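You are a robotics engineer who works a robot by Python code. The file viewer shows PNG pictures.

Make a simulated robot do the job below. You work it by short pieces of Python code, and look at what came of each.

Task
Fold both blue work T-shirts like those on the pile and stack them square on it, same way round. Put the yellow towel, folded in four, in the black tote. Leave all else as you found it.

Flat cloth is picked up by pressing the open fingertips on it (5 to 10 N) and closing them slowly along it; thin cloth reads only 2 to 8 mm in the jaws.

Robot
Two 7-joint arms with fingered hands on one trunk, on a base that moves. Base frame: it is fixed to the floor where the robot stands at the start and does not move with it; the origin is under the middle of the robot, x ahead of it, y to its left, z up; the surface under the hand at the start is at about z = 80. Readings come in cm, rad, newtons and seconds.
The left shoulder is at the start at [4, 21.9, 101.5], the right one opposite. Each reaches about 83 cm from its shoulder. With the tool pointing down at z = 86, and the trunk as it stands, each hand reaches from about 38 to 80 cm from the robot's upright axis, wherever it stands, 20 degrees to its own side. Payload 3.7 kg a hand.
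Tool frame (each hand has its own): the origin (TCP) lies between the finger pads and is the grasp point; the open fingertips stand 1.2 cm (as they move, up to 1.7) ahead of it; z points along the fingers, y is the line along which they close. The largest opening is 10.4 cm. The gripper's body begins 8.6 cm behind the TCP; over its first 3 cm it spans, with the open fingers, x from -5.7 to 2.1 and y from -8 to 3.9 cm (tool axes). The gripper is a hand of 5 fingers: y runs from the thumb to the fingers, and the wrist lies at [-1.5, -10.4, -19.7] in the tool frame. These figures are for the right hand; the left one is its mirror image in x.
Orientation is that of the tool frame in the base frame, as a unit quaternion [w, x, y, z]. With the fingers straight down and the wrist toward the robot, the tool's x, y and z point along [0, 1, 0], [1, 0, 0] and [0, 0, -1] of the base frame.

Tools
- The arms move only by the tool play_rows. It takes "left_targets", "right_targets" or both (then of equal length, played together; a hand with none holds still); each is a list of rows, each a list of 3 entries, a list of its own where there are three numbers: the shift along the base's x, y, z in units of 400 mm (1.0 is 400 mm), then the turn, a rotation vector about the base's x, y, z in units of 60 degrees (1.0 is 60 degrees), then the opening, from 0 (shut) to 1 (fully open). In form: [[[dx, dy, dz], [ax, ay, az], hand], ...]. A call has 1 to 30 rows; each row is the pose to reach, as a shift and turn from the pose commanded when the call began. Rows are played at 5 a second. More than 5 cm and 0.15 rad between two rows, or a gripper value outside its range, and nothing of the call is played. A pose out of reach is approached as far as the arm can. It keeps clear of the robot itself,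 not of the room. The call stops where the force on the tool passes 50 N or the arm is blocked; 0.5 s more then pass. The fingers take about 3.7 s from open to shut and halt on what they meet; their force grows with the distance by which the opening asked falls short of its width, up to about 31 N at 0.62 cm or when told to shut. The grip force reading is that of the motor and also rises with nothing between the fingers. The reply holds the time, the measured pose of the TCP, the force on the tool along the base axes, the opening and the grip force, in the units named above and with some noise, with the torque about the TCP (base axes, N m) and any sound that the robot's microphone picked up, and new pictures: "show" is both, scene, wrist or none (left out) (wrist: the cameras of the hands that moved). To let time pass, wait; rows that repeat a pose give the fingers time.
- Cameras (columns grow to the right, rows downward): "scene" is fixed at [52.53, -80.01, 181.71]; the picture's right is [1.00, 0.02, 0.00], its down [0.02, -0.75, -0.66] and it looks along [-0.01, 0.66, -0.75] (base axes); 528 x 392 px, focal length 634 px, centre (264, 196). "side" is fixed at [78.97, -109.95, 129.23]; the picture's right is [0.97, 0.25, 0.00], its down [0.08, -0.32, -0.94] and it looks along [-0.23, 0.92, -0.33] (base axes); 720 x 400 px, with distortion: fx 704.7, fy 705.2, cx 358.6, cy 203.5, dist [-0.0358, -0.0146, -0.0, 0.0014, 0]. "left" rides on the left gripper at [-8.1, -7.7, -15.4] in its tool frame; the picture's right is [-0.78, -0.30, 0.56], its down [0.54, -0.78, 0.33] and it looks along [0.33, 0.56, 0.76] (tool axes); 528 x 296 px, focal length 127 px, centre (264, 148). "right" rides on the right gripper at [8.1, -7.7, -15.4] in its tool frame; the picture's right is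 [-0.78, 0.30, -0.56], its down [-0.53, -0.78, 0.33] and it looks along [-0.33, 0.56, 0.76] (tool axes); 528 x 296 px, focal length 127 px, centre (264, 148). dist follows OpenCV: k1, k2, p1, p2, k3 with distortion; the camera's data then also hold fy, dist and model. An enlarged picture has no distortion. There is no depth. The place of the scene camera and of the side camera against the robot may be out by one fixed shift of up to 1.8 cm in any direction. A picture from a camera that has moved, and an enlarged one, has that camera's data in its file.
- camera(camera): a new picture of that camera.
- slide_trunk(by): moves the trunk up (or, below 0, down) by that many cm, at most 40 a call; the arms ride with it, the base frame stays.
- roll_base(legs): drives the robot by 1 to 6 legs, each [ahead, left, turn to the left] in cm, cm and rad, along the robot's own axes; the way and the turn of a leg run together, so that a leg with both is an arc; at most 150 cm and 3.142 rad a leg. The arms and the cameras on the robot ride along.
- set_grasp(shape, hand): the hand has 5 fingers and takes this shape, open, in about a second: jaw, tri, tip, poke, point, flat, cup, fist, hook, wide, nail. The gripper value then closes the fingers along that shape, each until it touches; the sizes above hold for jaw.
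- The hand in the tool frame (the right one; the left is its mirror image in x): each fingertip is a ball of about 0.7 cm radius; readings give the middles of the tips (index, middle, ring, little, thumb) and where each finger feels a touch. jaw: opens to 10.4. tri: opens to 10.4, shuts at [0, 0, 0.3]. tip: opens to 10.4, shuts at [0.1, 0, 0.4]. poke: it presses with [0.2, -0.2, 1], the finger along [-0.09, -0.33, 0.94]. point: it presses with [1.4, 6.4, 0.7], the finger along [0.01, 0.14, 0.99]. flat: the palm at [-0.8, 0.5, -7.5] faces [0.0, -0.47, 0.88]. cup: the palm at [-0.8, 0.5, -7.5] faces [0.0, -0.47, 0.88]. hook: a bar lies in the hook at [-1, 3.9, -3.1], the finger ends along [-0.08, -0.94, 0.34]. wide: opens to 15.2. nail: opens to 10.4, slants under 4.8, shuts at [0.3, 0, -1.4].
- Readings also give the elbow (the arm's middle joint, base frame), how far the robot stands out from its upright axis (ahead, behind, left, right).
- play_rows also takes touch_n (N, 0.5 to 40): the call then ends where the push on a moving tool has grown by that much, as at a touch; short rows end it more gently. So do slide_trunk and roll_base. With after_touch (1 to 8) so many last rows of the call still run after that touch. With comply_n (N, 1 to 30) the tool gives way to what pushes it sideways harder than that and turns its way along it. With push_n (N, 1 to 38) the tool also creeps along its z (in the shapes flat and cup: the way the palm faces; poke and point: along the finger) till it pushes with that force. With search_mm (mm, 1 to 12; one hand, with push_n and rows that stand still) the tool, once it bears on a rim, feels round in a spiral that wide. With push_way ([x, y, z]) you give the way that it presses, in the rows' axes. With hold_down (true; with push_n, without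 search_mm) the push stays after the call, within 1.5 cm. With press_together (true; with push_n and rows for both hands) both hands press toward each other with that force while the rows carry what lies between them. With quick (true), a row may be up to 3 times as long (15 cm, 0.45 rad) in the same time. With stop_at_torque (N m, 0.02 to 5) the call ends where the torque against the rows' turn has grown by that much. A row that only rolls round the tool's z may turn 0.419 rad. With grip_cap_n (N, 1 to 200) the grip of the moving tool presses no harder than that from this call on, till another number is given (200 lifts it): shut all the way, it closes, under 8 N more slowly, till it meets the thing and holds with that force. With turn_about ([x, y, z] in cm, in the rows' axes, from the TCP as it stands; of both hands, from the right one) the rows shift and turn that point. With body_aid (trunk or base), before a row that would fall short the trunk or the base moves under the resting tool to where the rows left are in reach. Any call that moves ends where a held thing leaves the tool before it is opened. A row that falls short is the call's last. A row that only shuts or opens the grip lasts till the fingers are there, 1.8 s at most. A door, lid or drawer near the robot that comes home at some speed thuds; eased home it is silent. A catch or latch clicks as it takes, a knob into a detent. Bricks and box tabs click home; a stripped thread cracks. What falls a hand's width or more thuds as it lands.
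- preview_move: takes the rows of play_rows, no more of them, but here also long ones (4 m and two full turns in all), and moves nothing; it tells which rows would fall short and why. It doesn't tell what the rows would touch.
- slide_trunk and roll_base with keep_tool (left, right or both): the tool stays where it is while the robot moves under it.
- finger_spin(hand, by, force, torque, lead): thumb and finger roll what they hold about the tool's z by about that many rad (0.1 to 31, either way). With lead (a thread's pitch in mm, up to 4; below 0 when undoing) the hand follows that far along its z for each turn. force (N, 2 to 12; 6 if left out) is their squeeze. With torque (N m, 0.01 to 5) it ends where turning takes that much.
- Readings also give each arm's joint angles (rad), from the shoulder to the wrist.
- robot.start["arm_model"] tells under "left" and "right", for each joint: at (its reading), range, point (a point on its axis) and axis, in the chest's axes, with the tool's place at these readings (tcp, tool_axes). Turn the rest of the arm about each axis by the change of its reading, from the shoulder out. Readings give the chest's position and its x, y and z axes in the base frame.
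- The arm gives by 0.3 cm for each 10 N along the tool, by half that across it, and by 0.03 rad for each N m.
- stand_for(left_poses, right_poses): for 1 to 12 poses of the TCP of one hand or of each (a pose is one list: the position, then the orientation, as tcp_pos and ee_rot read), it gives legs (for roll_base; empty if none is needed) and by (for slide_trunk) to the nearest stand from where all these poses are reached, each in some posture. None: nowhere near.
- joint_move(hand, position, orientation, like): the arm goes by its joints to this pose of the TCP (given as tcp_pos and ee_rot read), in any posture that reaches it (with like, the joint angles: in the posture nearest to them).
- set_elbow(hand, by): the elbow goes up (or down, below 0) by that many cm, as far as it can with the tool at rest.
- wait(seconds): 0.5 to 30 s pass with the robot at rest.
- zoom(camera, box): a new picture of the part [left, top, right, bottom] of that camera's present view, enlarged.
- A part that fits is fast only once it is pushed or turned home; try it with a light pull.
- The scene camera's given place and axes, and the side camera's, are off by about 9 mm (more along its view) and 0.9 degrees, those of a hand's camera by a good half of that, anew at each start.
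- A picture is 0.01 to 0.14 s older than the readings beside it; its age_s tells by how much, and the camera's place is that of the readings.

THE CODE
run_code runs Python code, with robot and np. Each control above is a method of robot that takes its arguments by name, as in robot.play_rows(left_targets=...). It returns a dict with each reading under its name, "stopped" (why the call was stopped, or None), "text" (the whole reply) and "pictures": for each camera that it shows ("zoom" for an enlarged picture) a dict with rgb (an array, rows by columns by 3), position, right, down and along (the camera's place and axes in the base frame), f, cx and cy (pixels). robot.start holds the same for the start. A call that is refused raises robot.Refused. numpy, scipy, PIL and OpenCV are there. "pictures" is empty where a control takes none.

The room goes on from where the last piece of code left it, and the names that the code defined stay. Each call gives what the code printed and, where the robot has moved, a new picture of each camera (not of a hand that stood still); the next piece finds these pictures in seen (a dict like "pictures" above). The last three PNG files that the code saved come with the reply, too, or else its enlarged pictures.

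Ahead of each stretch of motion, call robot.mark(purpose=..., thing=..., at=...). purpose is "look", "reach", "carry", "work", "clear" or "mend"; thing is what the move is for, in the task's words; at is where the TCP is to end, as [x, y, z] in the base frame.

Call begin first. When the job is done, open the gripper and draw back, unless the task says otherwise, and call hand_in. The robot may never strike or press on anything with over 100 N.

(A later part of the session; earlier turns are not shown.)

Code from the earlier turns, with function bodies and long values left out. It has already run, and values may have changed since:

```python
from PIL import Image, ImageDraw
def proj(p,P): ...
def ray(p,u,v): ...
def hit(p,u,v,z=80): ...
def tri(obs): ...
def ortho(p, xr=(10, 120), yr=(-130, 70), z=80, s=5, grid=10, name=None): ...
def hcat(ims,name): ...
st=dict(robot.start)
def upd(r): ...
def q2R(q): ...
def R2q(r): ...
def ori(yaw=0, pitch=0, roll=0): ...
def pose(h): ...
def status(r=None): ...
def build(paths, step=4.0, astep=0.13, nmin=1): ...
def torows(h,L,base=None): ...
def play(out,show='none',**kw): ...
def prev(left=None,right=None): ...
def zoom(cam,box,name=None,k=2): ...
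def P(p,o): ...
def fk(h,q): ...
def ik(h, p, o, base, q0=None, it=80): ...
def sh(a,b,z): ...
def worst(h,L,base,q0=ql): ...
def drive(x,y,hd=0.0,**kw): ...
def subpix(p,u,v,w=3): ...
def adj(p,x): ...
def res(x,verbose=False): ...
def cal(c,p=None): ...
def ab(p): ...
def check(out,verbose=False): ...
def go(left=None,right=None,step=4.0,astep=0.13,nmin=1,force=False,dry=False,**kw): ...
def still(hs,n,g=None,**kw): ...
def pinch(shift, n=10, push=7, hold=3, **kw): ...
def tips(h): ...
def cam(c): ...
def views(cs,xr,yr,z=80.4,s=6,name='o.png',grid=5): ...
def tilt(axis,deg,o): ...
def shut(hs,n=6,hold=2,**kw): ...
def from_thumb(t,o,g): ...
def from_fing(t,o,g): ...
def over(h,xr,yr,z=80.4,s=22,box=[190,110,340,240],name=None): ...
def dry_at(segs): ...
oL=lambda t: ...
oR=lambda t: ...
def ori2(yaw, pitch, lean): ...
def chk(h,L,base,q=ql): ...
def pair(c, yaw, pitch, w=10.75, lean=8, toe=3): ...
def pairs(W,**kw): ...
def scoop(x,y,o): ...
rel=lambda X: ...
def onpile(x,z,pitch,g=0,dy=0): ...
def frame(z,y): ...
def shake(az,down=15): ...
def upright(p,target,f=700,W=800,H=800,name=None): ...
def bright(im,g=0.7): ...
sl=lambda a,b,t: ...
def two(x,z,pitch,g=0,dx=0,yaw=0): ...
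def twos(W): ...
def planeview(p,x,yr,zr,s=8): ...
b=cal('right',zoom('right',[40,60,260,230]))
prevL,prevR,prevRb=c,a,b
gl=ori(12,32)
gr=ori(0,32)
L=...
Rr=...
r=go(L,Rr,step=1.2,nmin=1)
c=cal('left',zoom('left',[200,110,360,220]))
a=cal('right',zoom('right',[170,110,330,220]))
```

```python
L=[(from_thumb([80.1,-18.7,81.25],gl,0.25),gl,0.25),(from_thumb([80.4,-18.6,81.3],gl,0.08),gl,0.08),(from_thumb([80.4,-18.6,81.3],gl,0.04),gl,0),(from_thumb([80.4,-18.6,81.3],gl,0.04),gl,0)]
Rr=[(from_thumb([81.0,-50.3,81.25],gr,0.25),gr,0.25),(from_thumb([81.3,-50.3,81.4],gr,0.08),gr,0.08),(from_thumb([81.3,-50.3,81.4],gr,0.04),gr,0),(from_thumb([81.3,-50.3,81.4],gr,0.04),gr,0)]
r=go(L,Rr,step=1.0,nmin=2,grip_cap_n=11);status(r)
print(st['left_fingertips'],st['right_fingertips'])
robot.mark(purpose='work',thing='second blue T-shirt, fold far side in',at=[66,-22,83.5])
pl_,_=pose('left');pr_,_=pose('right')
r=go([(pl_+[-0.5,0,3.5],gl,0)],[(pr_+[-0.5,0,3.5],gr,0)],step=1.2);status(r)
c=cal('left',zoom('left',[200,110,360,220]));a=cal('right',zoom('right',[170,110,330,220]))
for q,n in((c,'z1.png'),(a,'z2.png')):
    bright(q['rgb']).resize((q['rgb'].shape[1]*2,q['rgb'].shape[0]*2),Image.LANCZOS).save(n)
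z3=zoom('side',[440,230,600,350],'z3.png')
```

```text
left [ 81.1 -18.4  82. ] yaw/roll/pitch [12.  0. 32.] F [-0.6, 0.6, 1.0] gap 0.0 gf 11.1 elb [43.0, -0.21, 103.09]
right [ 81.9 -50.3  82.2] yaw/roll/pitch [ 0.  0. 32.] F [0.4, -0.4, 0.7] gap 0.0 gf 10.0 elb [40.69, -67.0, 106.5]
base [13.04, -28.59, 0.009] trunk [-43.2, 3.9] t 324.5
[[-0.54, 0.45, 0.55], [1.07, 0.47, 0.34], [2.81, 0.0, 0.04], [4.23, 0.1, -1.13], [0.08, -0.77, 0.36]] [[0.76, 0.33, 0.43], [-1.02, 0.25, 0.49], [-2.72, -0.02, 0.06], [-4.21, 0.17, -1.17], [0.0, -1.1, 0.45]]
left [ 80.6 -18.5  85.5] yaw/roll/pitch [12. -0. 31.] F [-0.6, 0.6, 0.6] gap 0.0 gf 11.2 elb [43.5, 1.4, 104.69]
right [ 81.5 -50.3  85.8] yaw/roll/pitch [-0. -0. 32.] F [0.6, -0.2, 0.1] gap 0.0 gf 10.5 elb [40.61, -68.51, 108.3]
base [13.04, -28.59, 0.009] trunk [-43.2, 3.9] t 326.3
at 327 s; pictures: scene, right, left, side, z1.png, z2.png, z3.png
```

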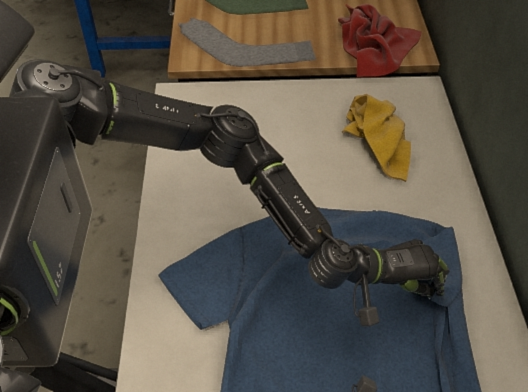

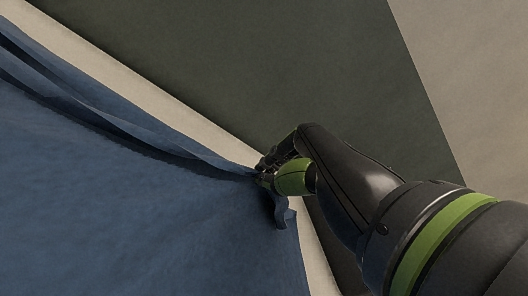

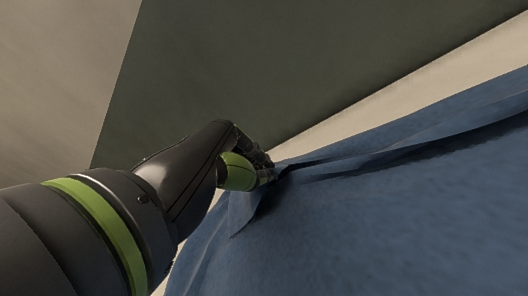

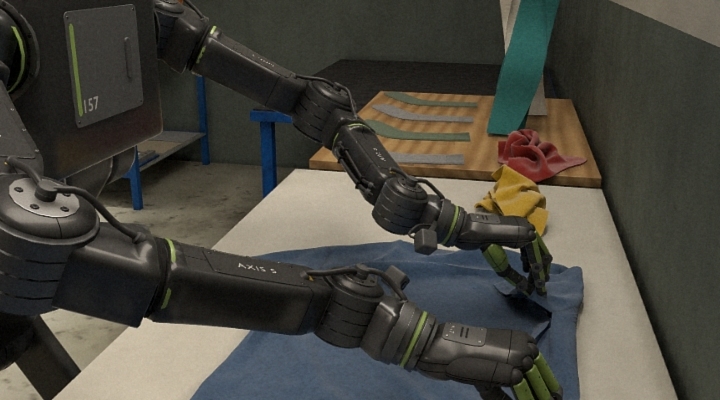

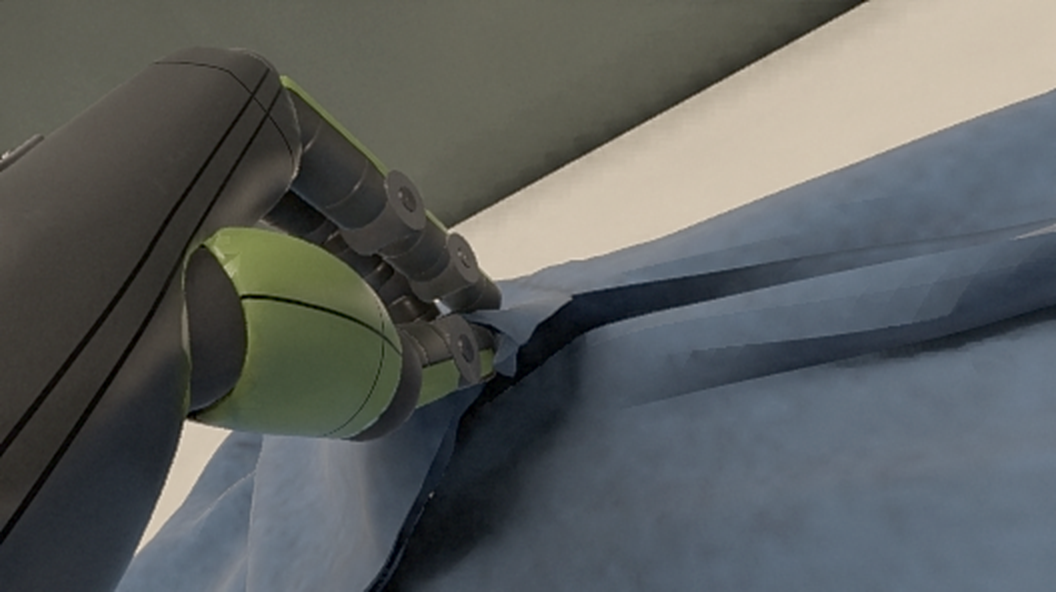

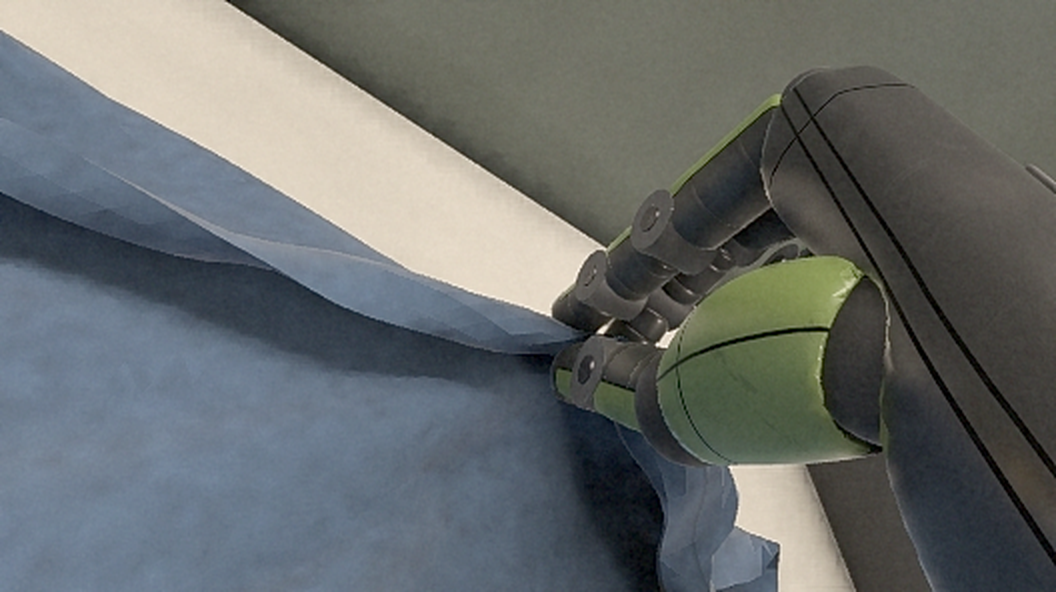

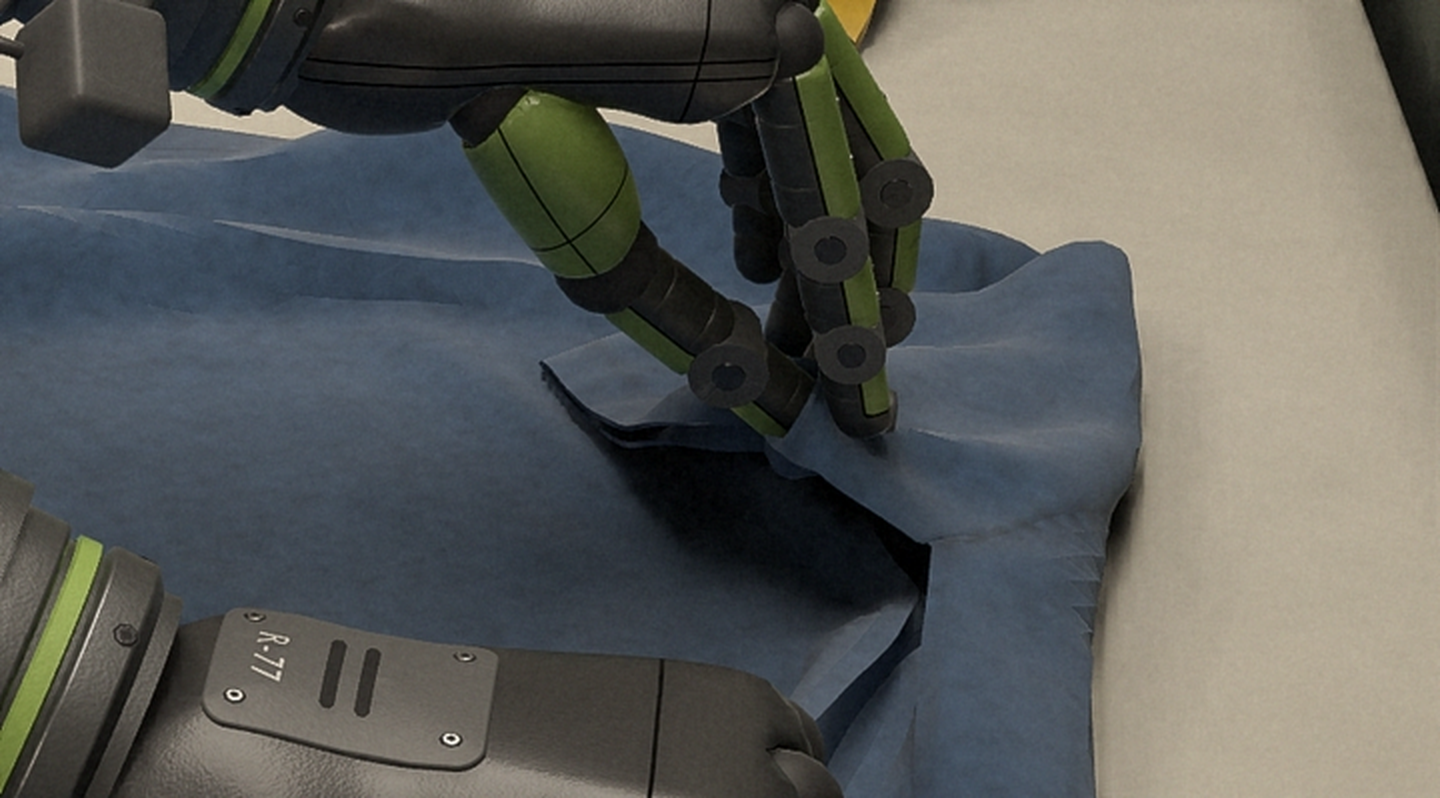

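```python
L=[([80.8,-19.3,90],ori(14,22),0),([79.5,-20,93.8],ori(16,15),0),([74,-20.5,91.5],ori(20,25),0),([68.5,-20.8,86.5],ori(24,32),0)]
Rr=[([81.2,-50.6,87.8],ori(0,22),0),([79.8,-50.9,89.4],ori(0,15),0),([76.2,-51,88],ori(0,25),0),([72.5,-51,85.3],ori(0,32),0)]
r=go(L,Rr,step=1.6,astep=0.08);status(r)
c=cal('left',zoom('left',[130,70,450,260]));a=cal('right',zoom('right',[80,70,400,260]))
hcat([bright(c['rgb']),bright(a['rgb'])],'z1.png')
z3=zoom('side',[360,210,620,380],'z3.png')
ps={c_:cam(c_) for c_ in('scene','left','right')}
hcat([bright(np.array(ortho(ps[c_],xr=(50,95),yr=(-75,15),z=81,s=10,grid=5))) for c_ in ps],'o.png')
```

```text
left [ 68.5 -20.8  86.5] yaw/roll/pitch [24. -0. 32.] F [-0.6, 1.1, 0.8] gap 0.0 gf 10.8 elb [42.51, 0.81, 102.68]
right [ 72.4 -51.   85.3] yaw/roll/pitch [-0.  0. 32.] F [0.6, -0.2, 0.6] gap 0.0 gf 11.2 elb [36.4, -73.28, 109.09]
base [13.04, -28.59, 0.009] trunk [-43.2, 3.9] t 330.1
at 330 s; pictures: scene, right, left, side, z1.png, z3.png, o.png
```

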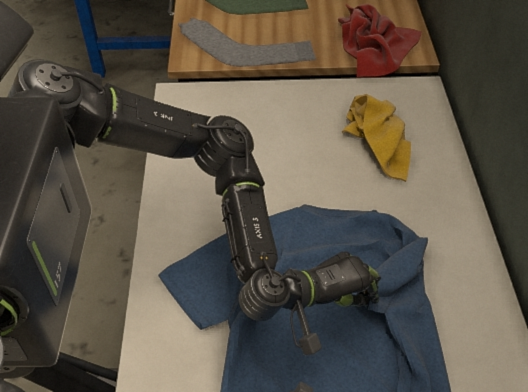

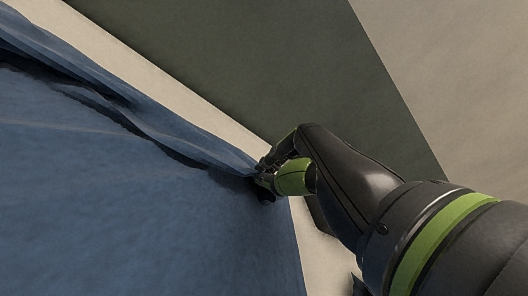

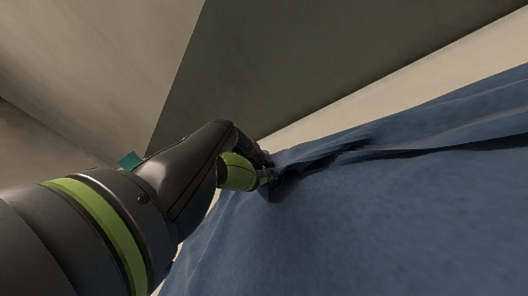

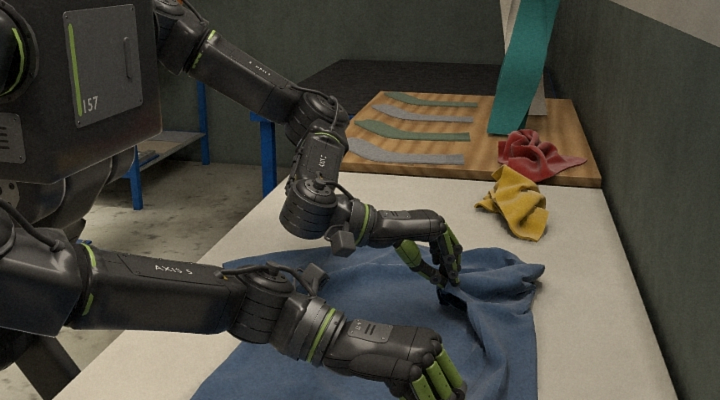

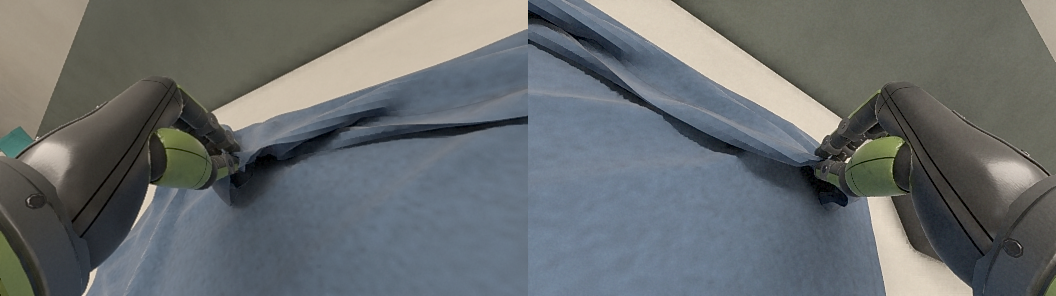

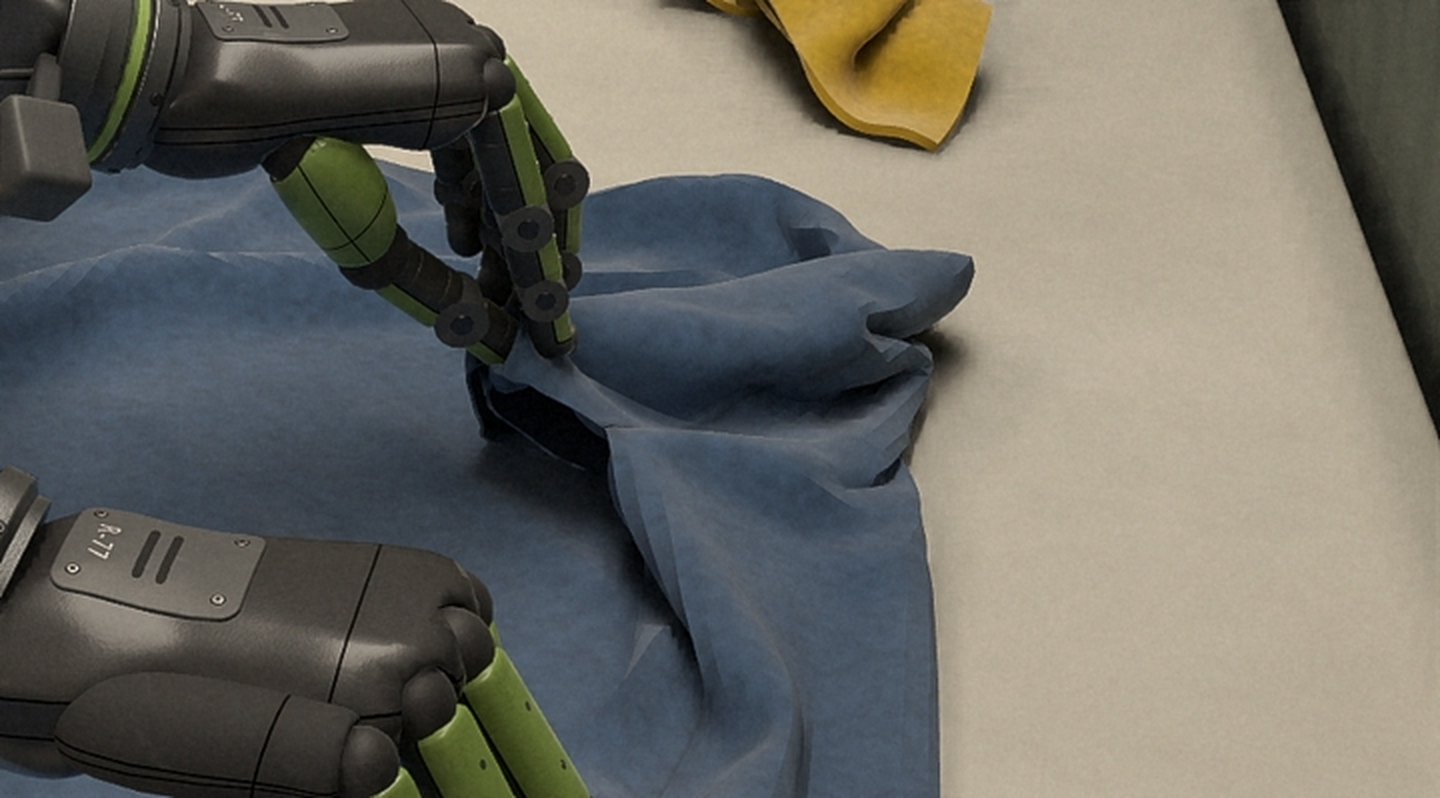

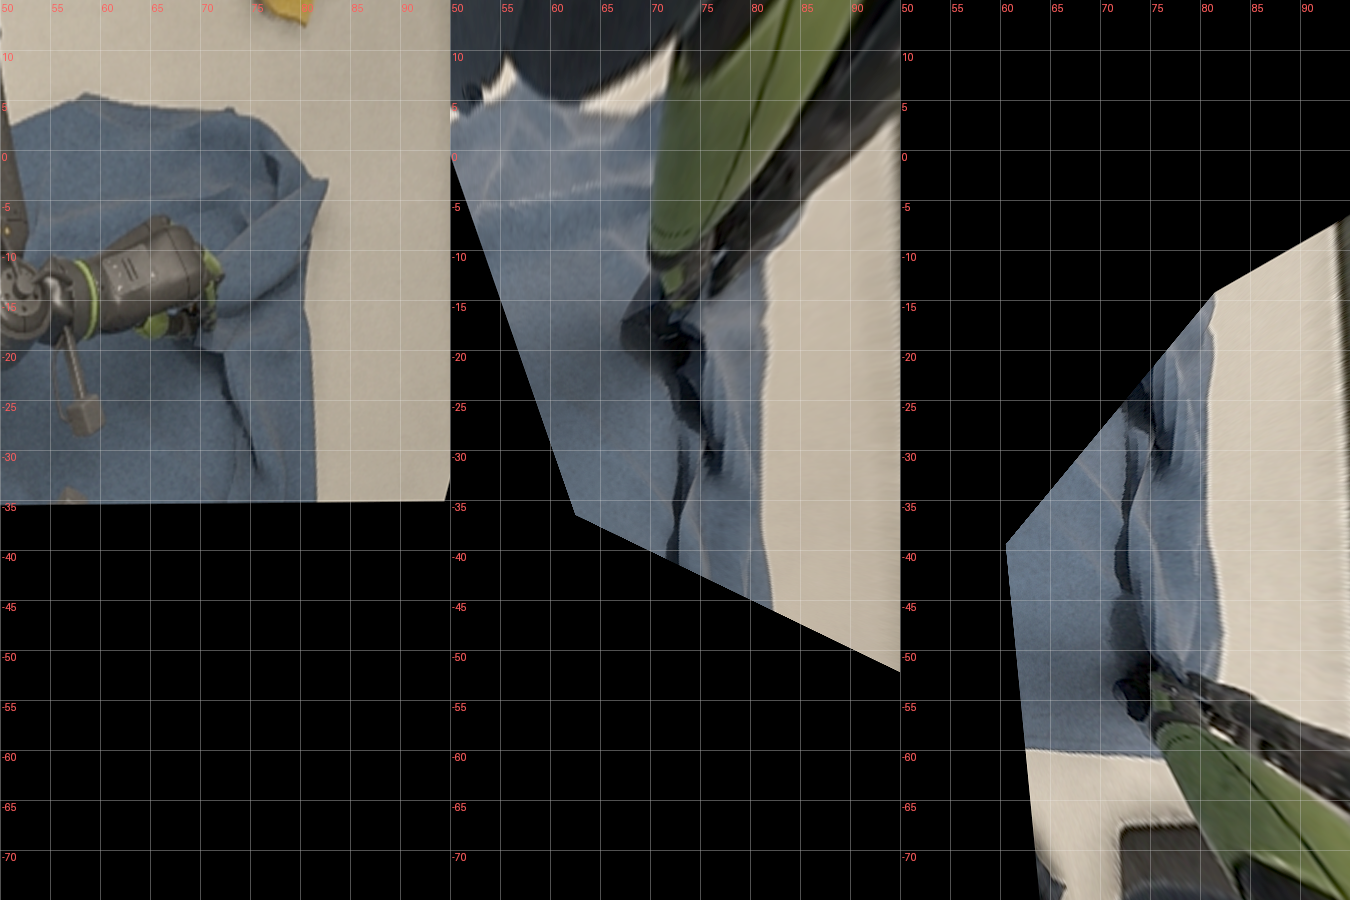

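```python
z1=zoom('scene',[320,200,440,330],'z1.png')
c=cal('left',zoom('left',[200,130,340,250]));bright(c['rgb']).resize((1056,592),Image.LANCZOS).save('z2.png')
z3=zoom('side',[410,240,560,340],'z3.png')
```

```text
at 330 s; pictures: z1.png, z2.png, z3.png
```

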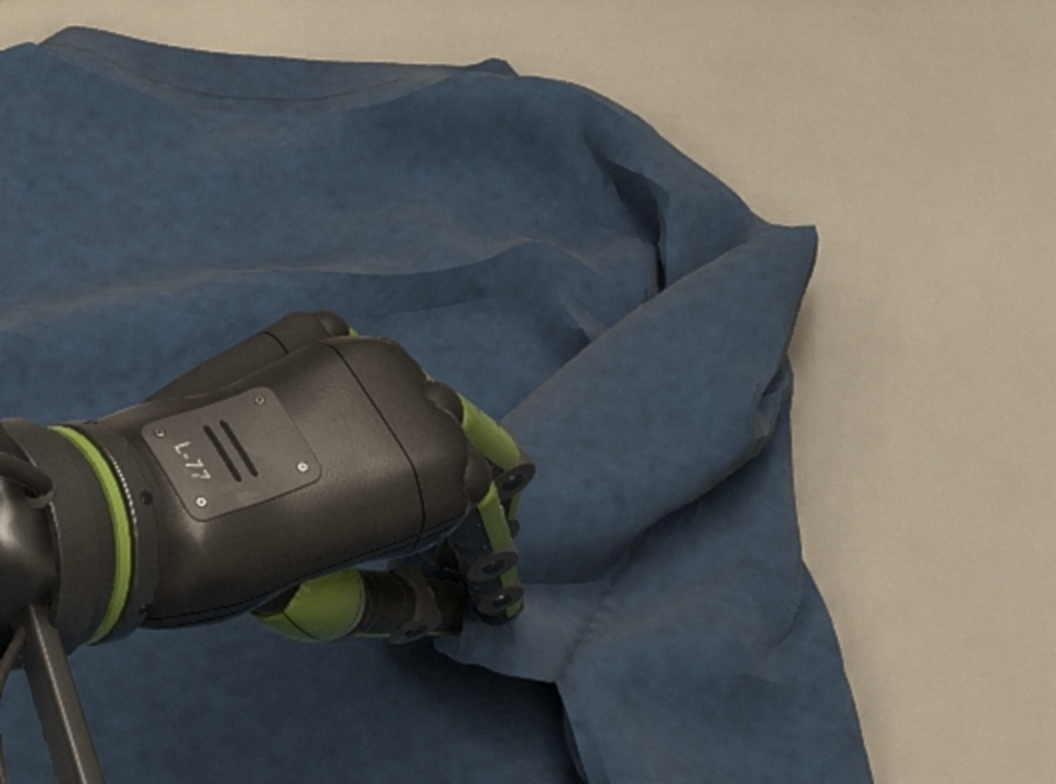

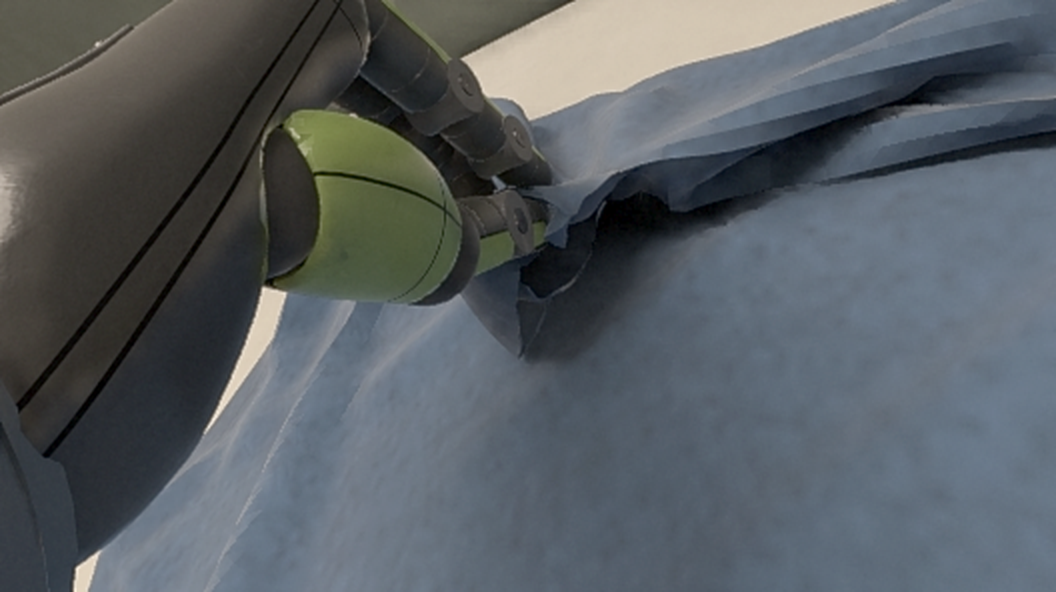

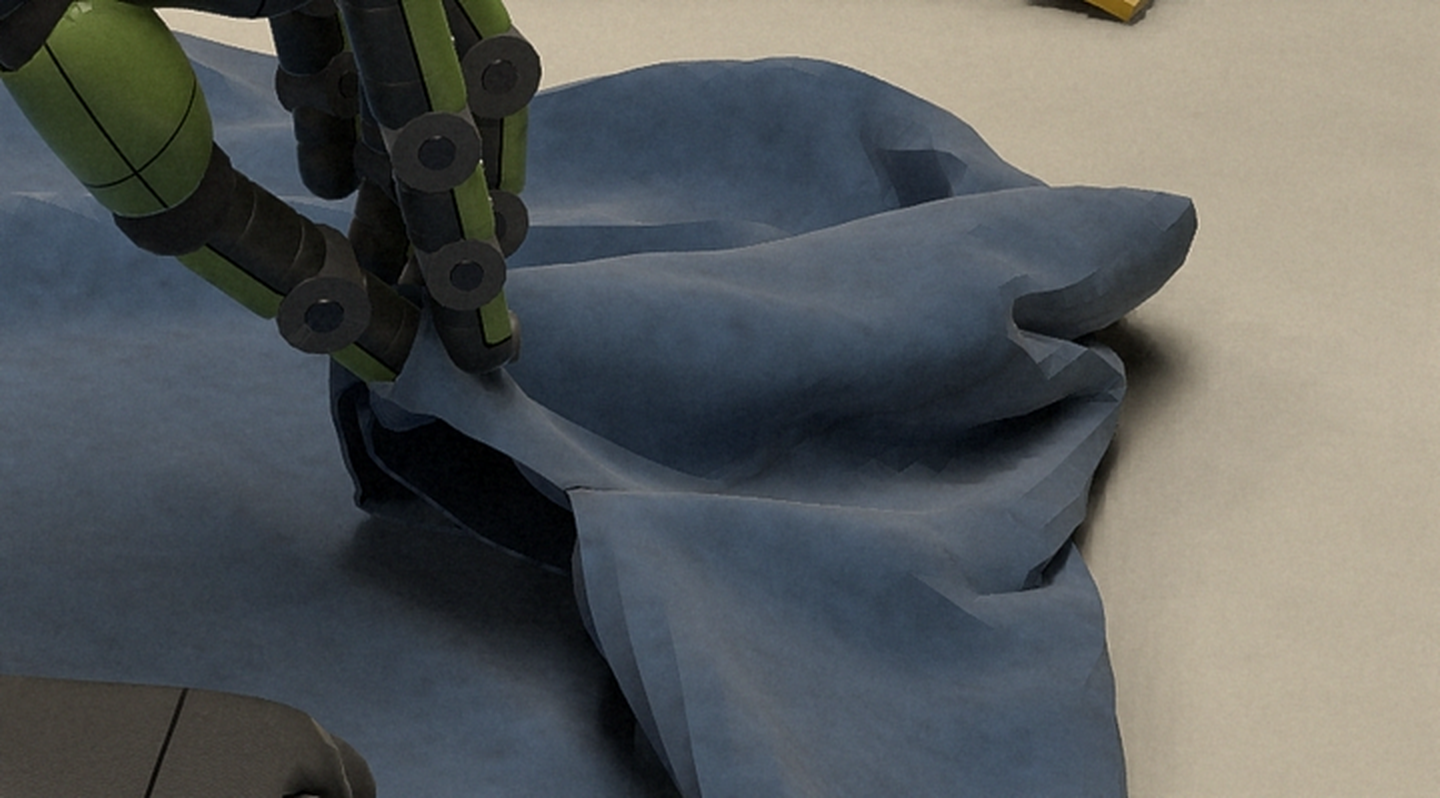

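```python
robot.mark(purpose='mend',thing='second blue T-shirt, far sleeve',at=[75.5,-16,95.5])
L=[([71,-19,91.5],ori(22,28),0),([75.5,-16,95.7],ori(18,20),0)]
r=go(L,None,step=1.8,astep=0.08);status(r)
z1=zoom('scene',[300,170,460,330],'z1.png')
c=cal('left',zoom('left',[170,120,380,280]));bright(c['rgb']).resize((1056,592),Image.LANCZOS).save('z2.png')
z3=zoom('side',[400,200,600,350],'z3.png')
```

```text
left [ 75.6 -16.   95.7] yaw/roll/pitch [18.  0. 20.] F [-0.8, -0.7, -0.1] gap 0.0 gf 11.5 elb [44.3, 5.69, 109.9]
right [ 72.5 -50.9  85.3] yaw/roll/pitch [-0.  0. 32.] F [0.6, 0.8, 0.6] gap 0.0 gf 11.0 elb [36.4, -73.28, 109.09]
base [13.04, -28.59, 0.009] trunk [-43.2, 3.9] t 332.2
at 333 s; pictures: scene, left, side, z1.png, z2.png, z3.png
```

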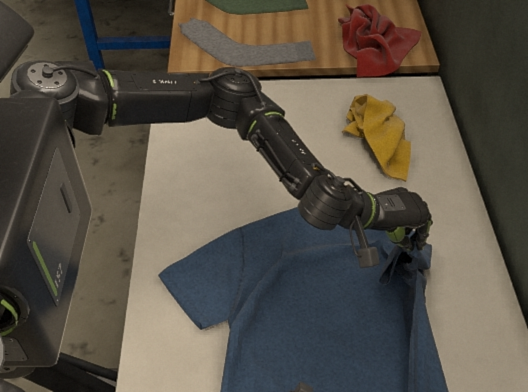

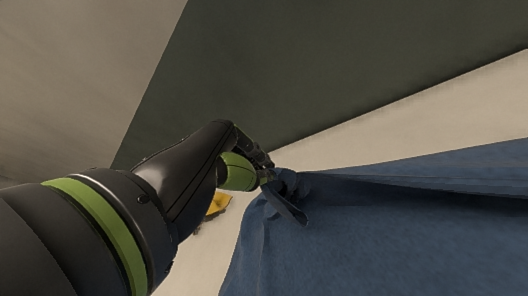

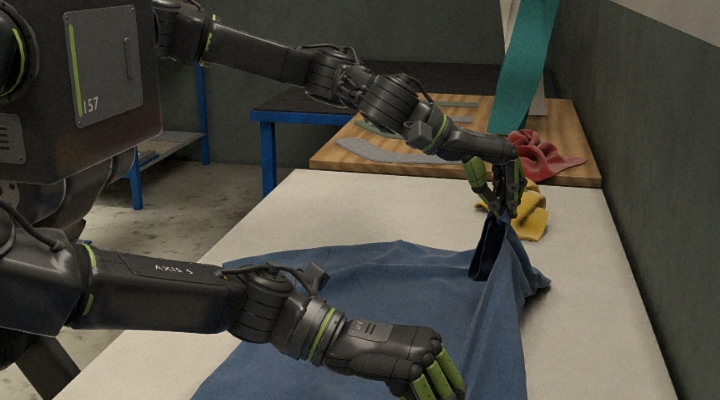

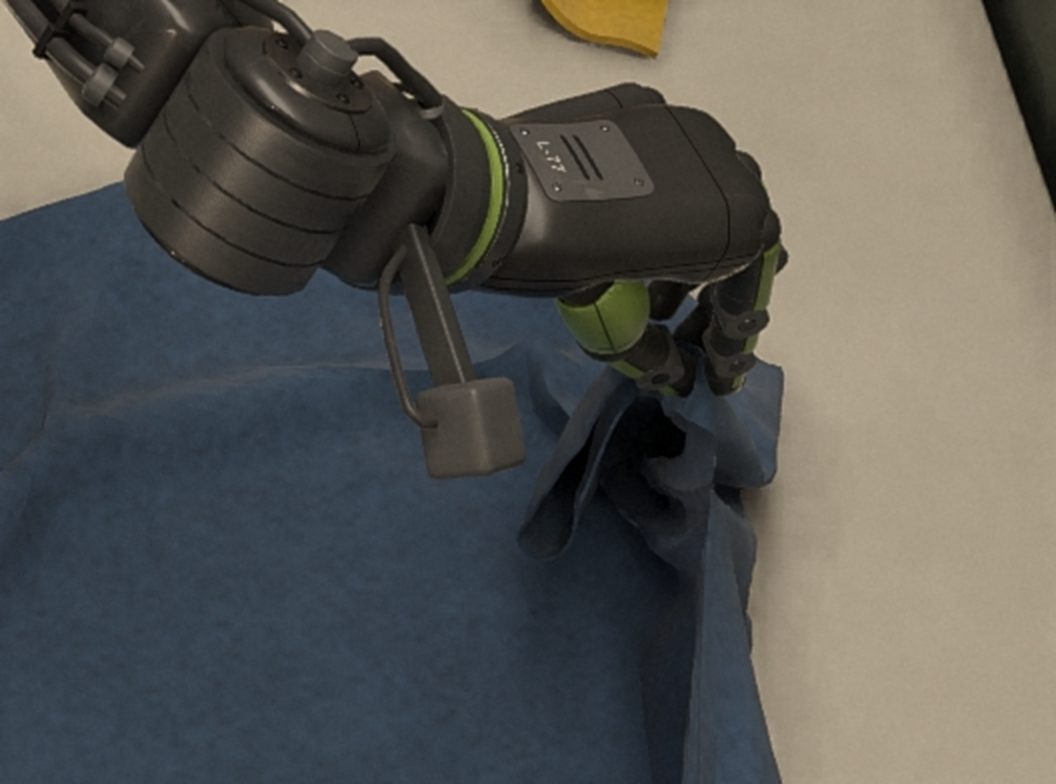

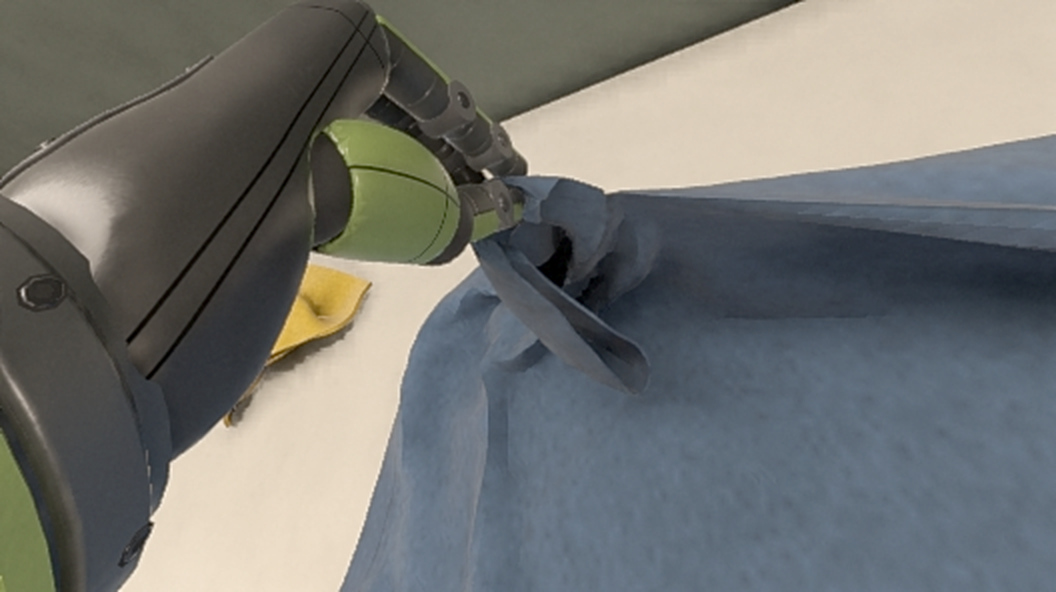

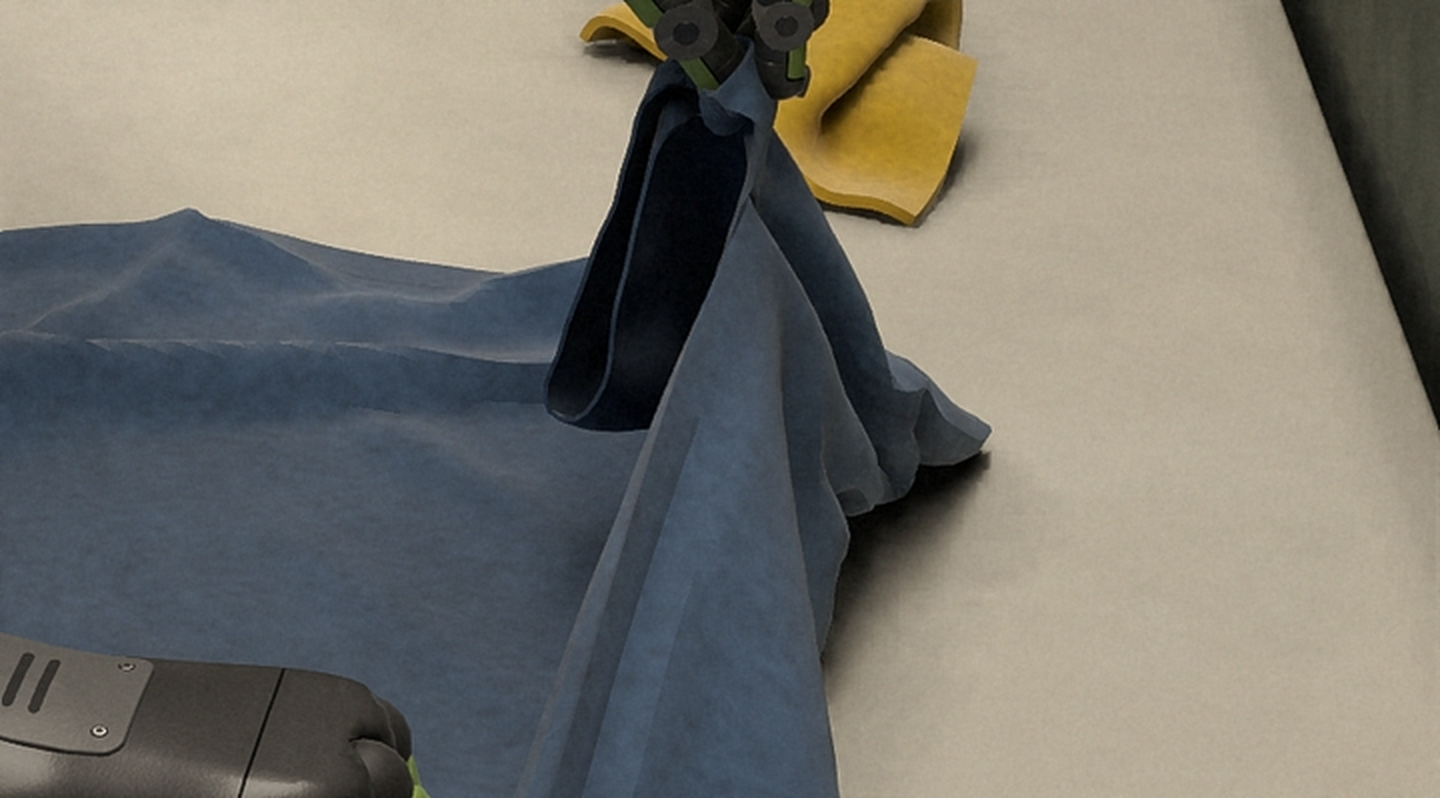

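```python
L=[([75.3,-16,91],ori(16,20),0),([78.5,-18,87.3],ori(12,20),0),([81.5,-20.5,84.6],ori(8,22),0)]
Rr=[([71.8,-51,84.8],ori(0,32),0),([71.0,-51.2,84.0],ori(0,32),0),([70.4,-51.3,83.2],ori(0,32),0)]
r=go(L,Rr,step=1.5,astep=0.08);status(r)
z1=zoom('scene',[300,190,460,350],'z1.png')
c=cal('left',zoom('left',[170,120,380,280]));bright(c['rgb']).resize((1056,592),Image.LANCZOS).save('z2.png')
z3=zoom('side',[400,220,600,370],'z3.png')
```

```text
left [ 81.4 -20.5  84.6] yaw/roll/pitch [ 8. -0. 22.] F [-0.6, 0.4, 0.5] gap 0.0 gf 10.8 elb [44.5, -0.32, 105.61]
right [ 70.4 -51.4  83.1] yaw/roll/pitch [-0.  0. 32.] F [0.6, 0.0, 0.5] gap 0.0 gf 10.7 elb [35.19, -73.71, 107.89]
base [13.04, -28.59, 0.009] trunk [-43.2, 3.9] t 336.4
at 336 s; pictures: scene, right, left, side, z1.png, z2.png, z3.png
```

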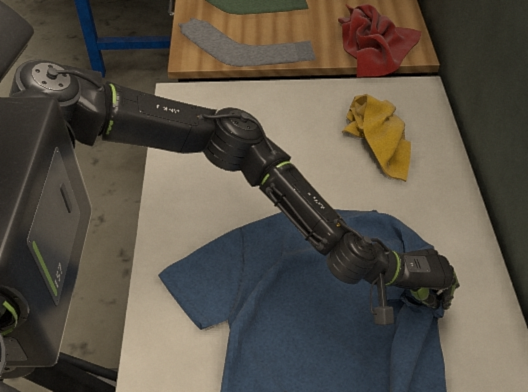

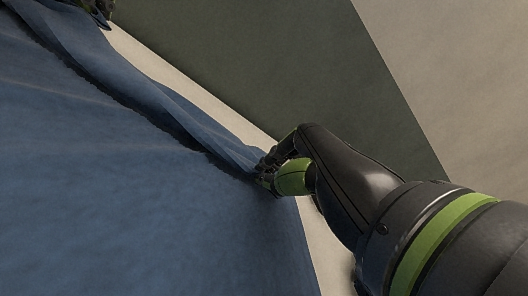

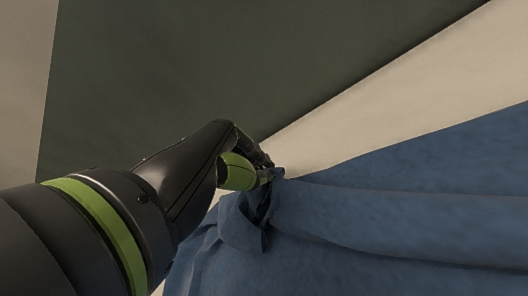

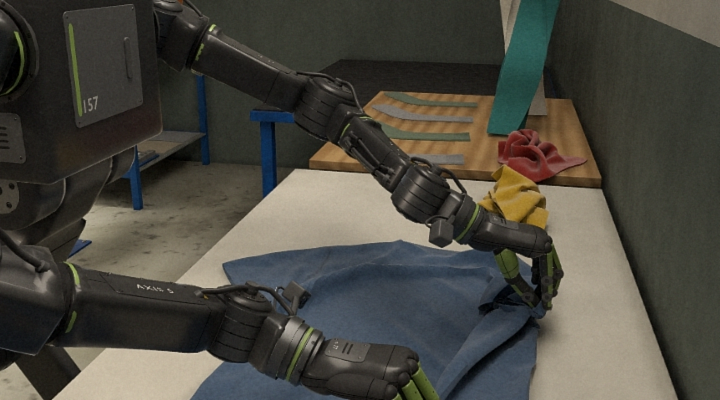

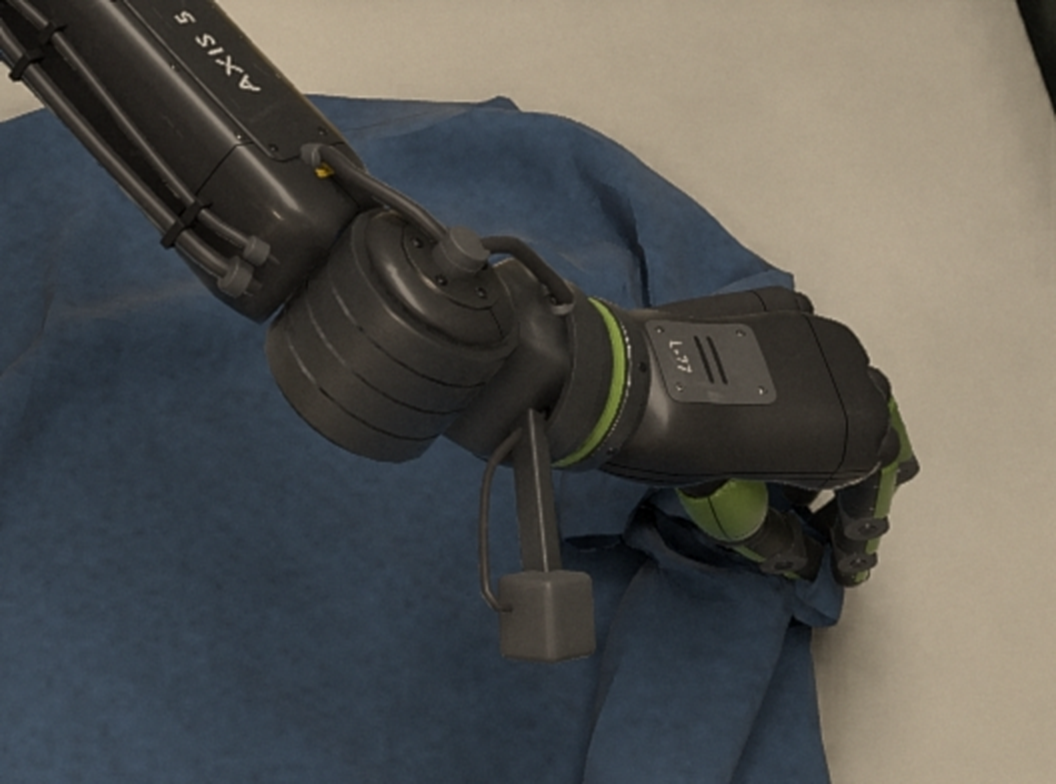

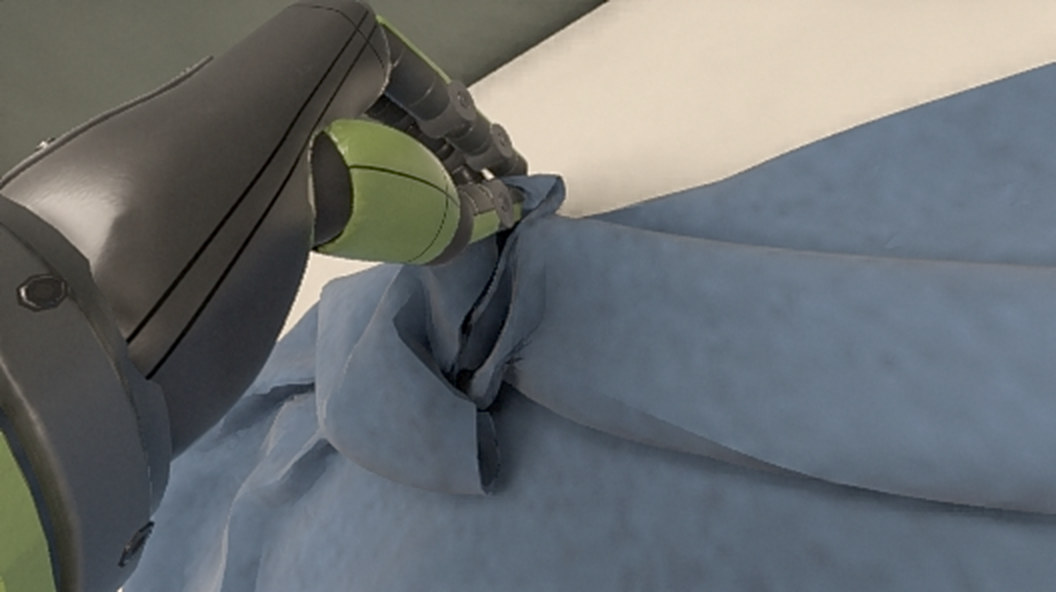

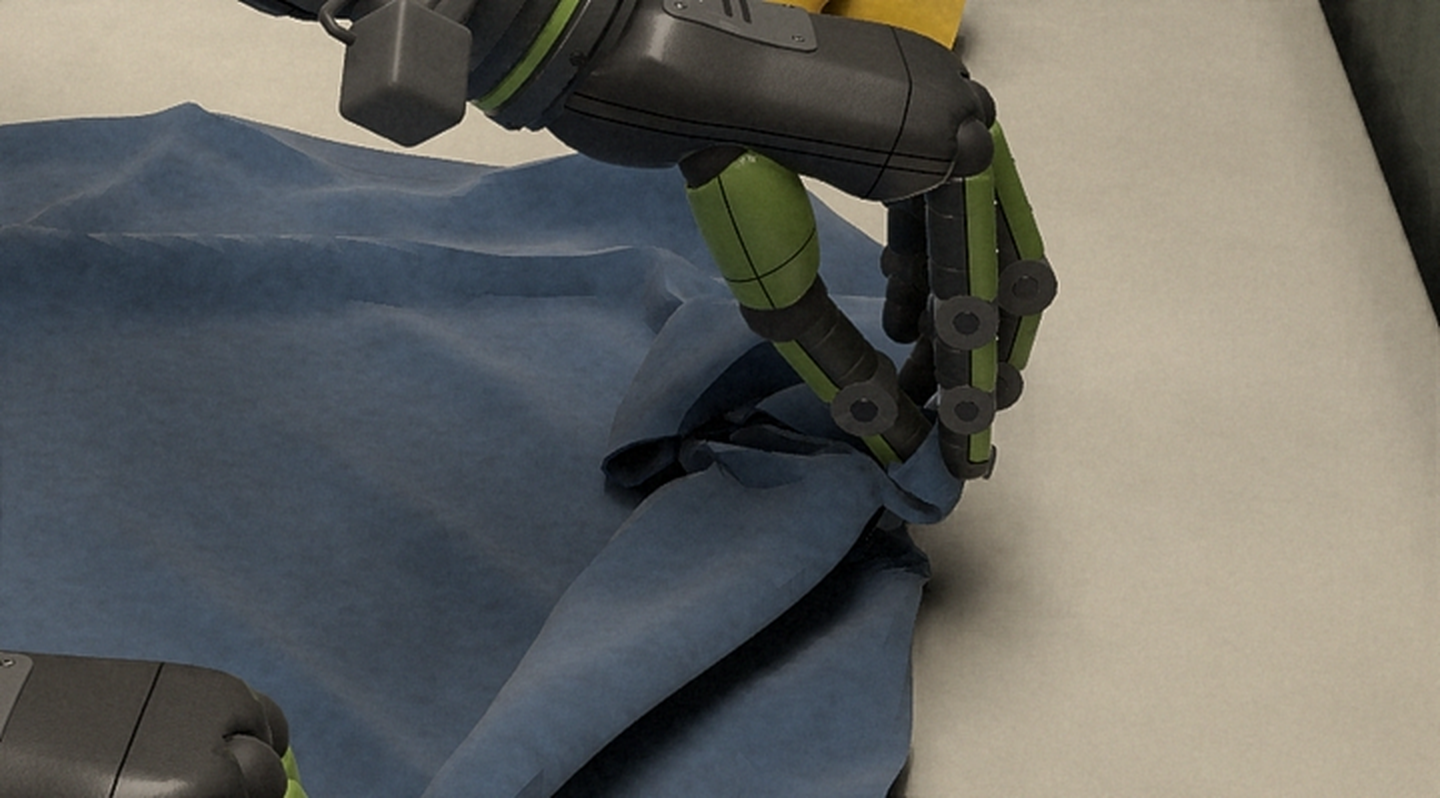

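```python
robot.mark(purpose='mend',thing='second blue T-shirt, far sleeve tip',at=[72,-16.5,86])
L=[([80.8,-20.7,84.6],ori(8,22),0),([80.8,-20.7,84.8],ori(8,22),0.24),([80.3,-20.2,89],ori(6,24),0.3),([72.5,-17,89],ori(0,28),0.38),([71.5,-16.5,86.3],ori(0,30),0.38)]
r=go(L,None,step=2.5,astep=0.1,nmin=2);status(r)
z1=cal('scene',zoom('scene',[320,220,460,340],'z1.png'))
c=cal('left',zoom('left',[200,120,380,250]));bright(c['rgb']).resize((1056,592),Image.LANCZOS).save('z2.png')
z3=cal('side',zoom('side',[420,240,580,350],'z3.png'))
```

```text
left [ 71.5 -16.5  86.3] yaw/roll/pitch [ 0.  0. 30.] F [-0.3, 0.3, 0.9] gap 3.81 gf 0.0 elb [39.09, 10.31, 104.7]
right [ 70.4 -51.3  83.1] yaw/roll/pitch [-0.  0. 32.] F [0.5, -0.1, 0.4] gap 0.0 gf 10.8 elb [35.2, -73.71, 107.79]
base [13.04, -28.59, 0.009] trunk [-43.2, 3.9] t 339.2
at 339 s; pictures: scene, left, side, z1.png, z2.png, z3.png
```

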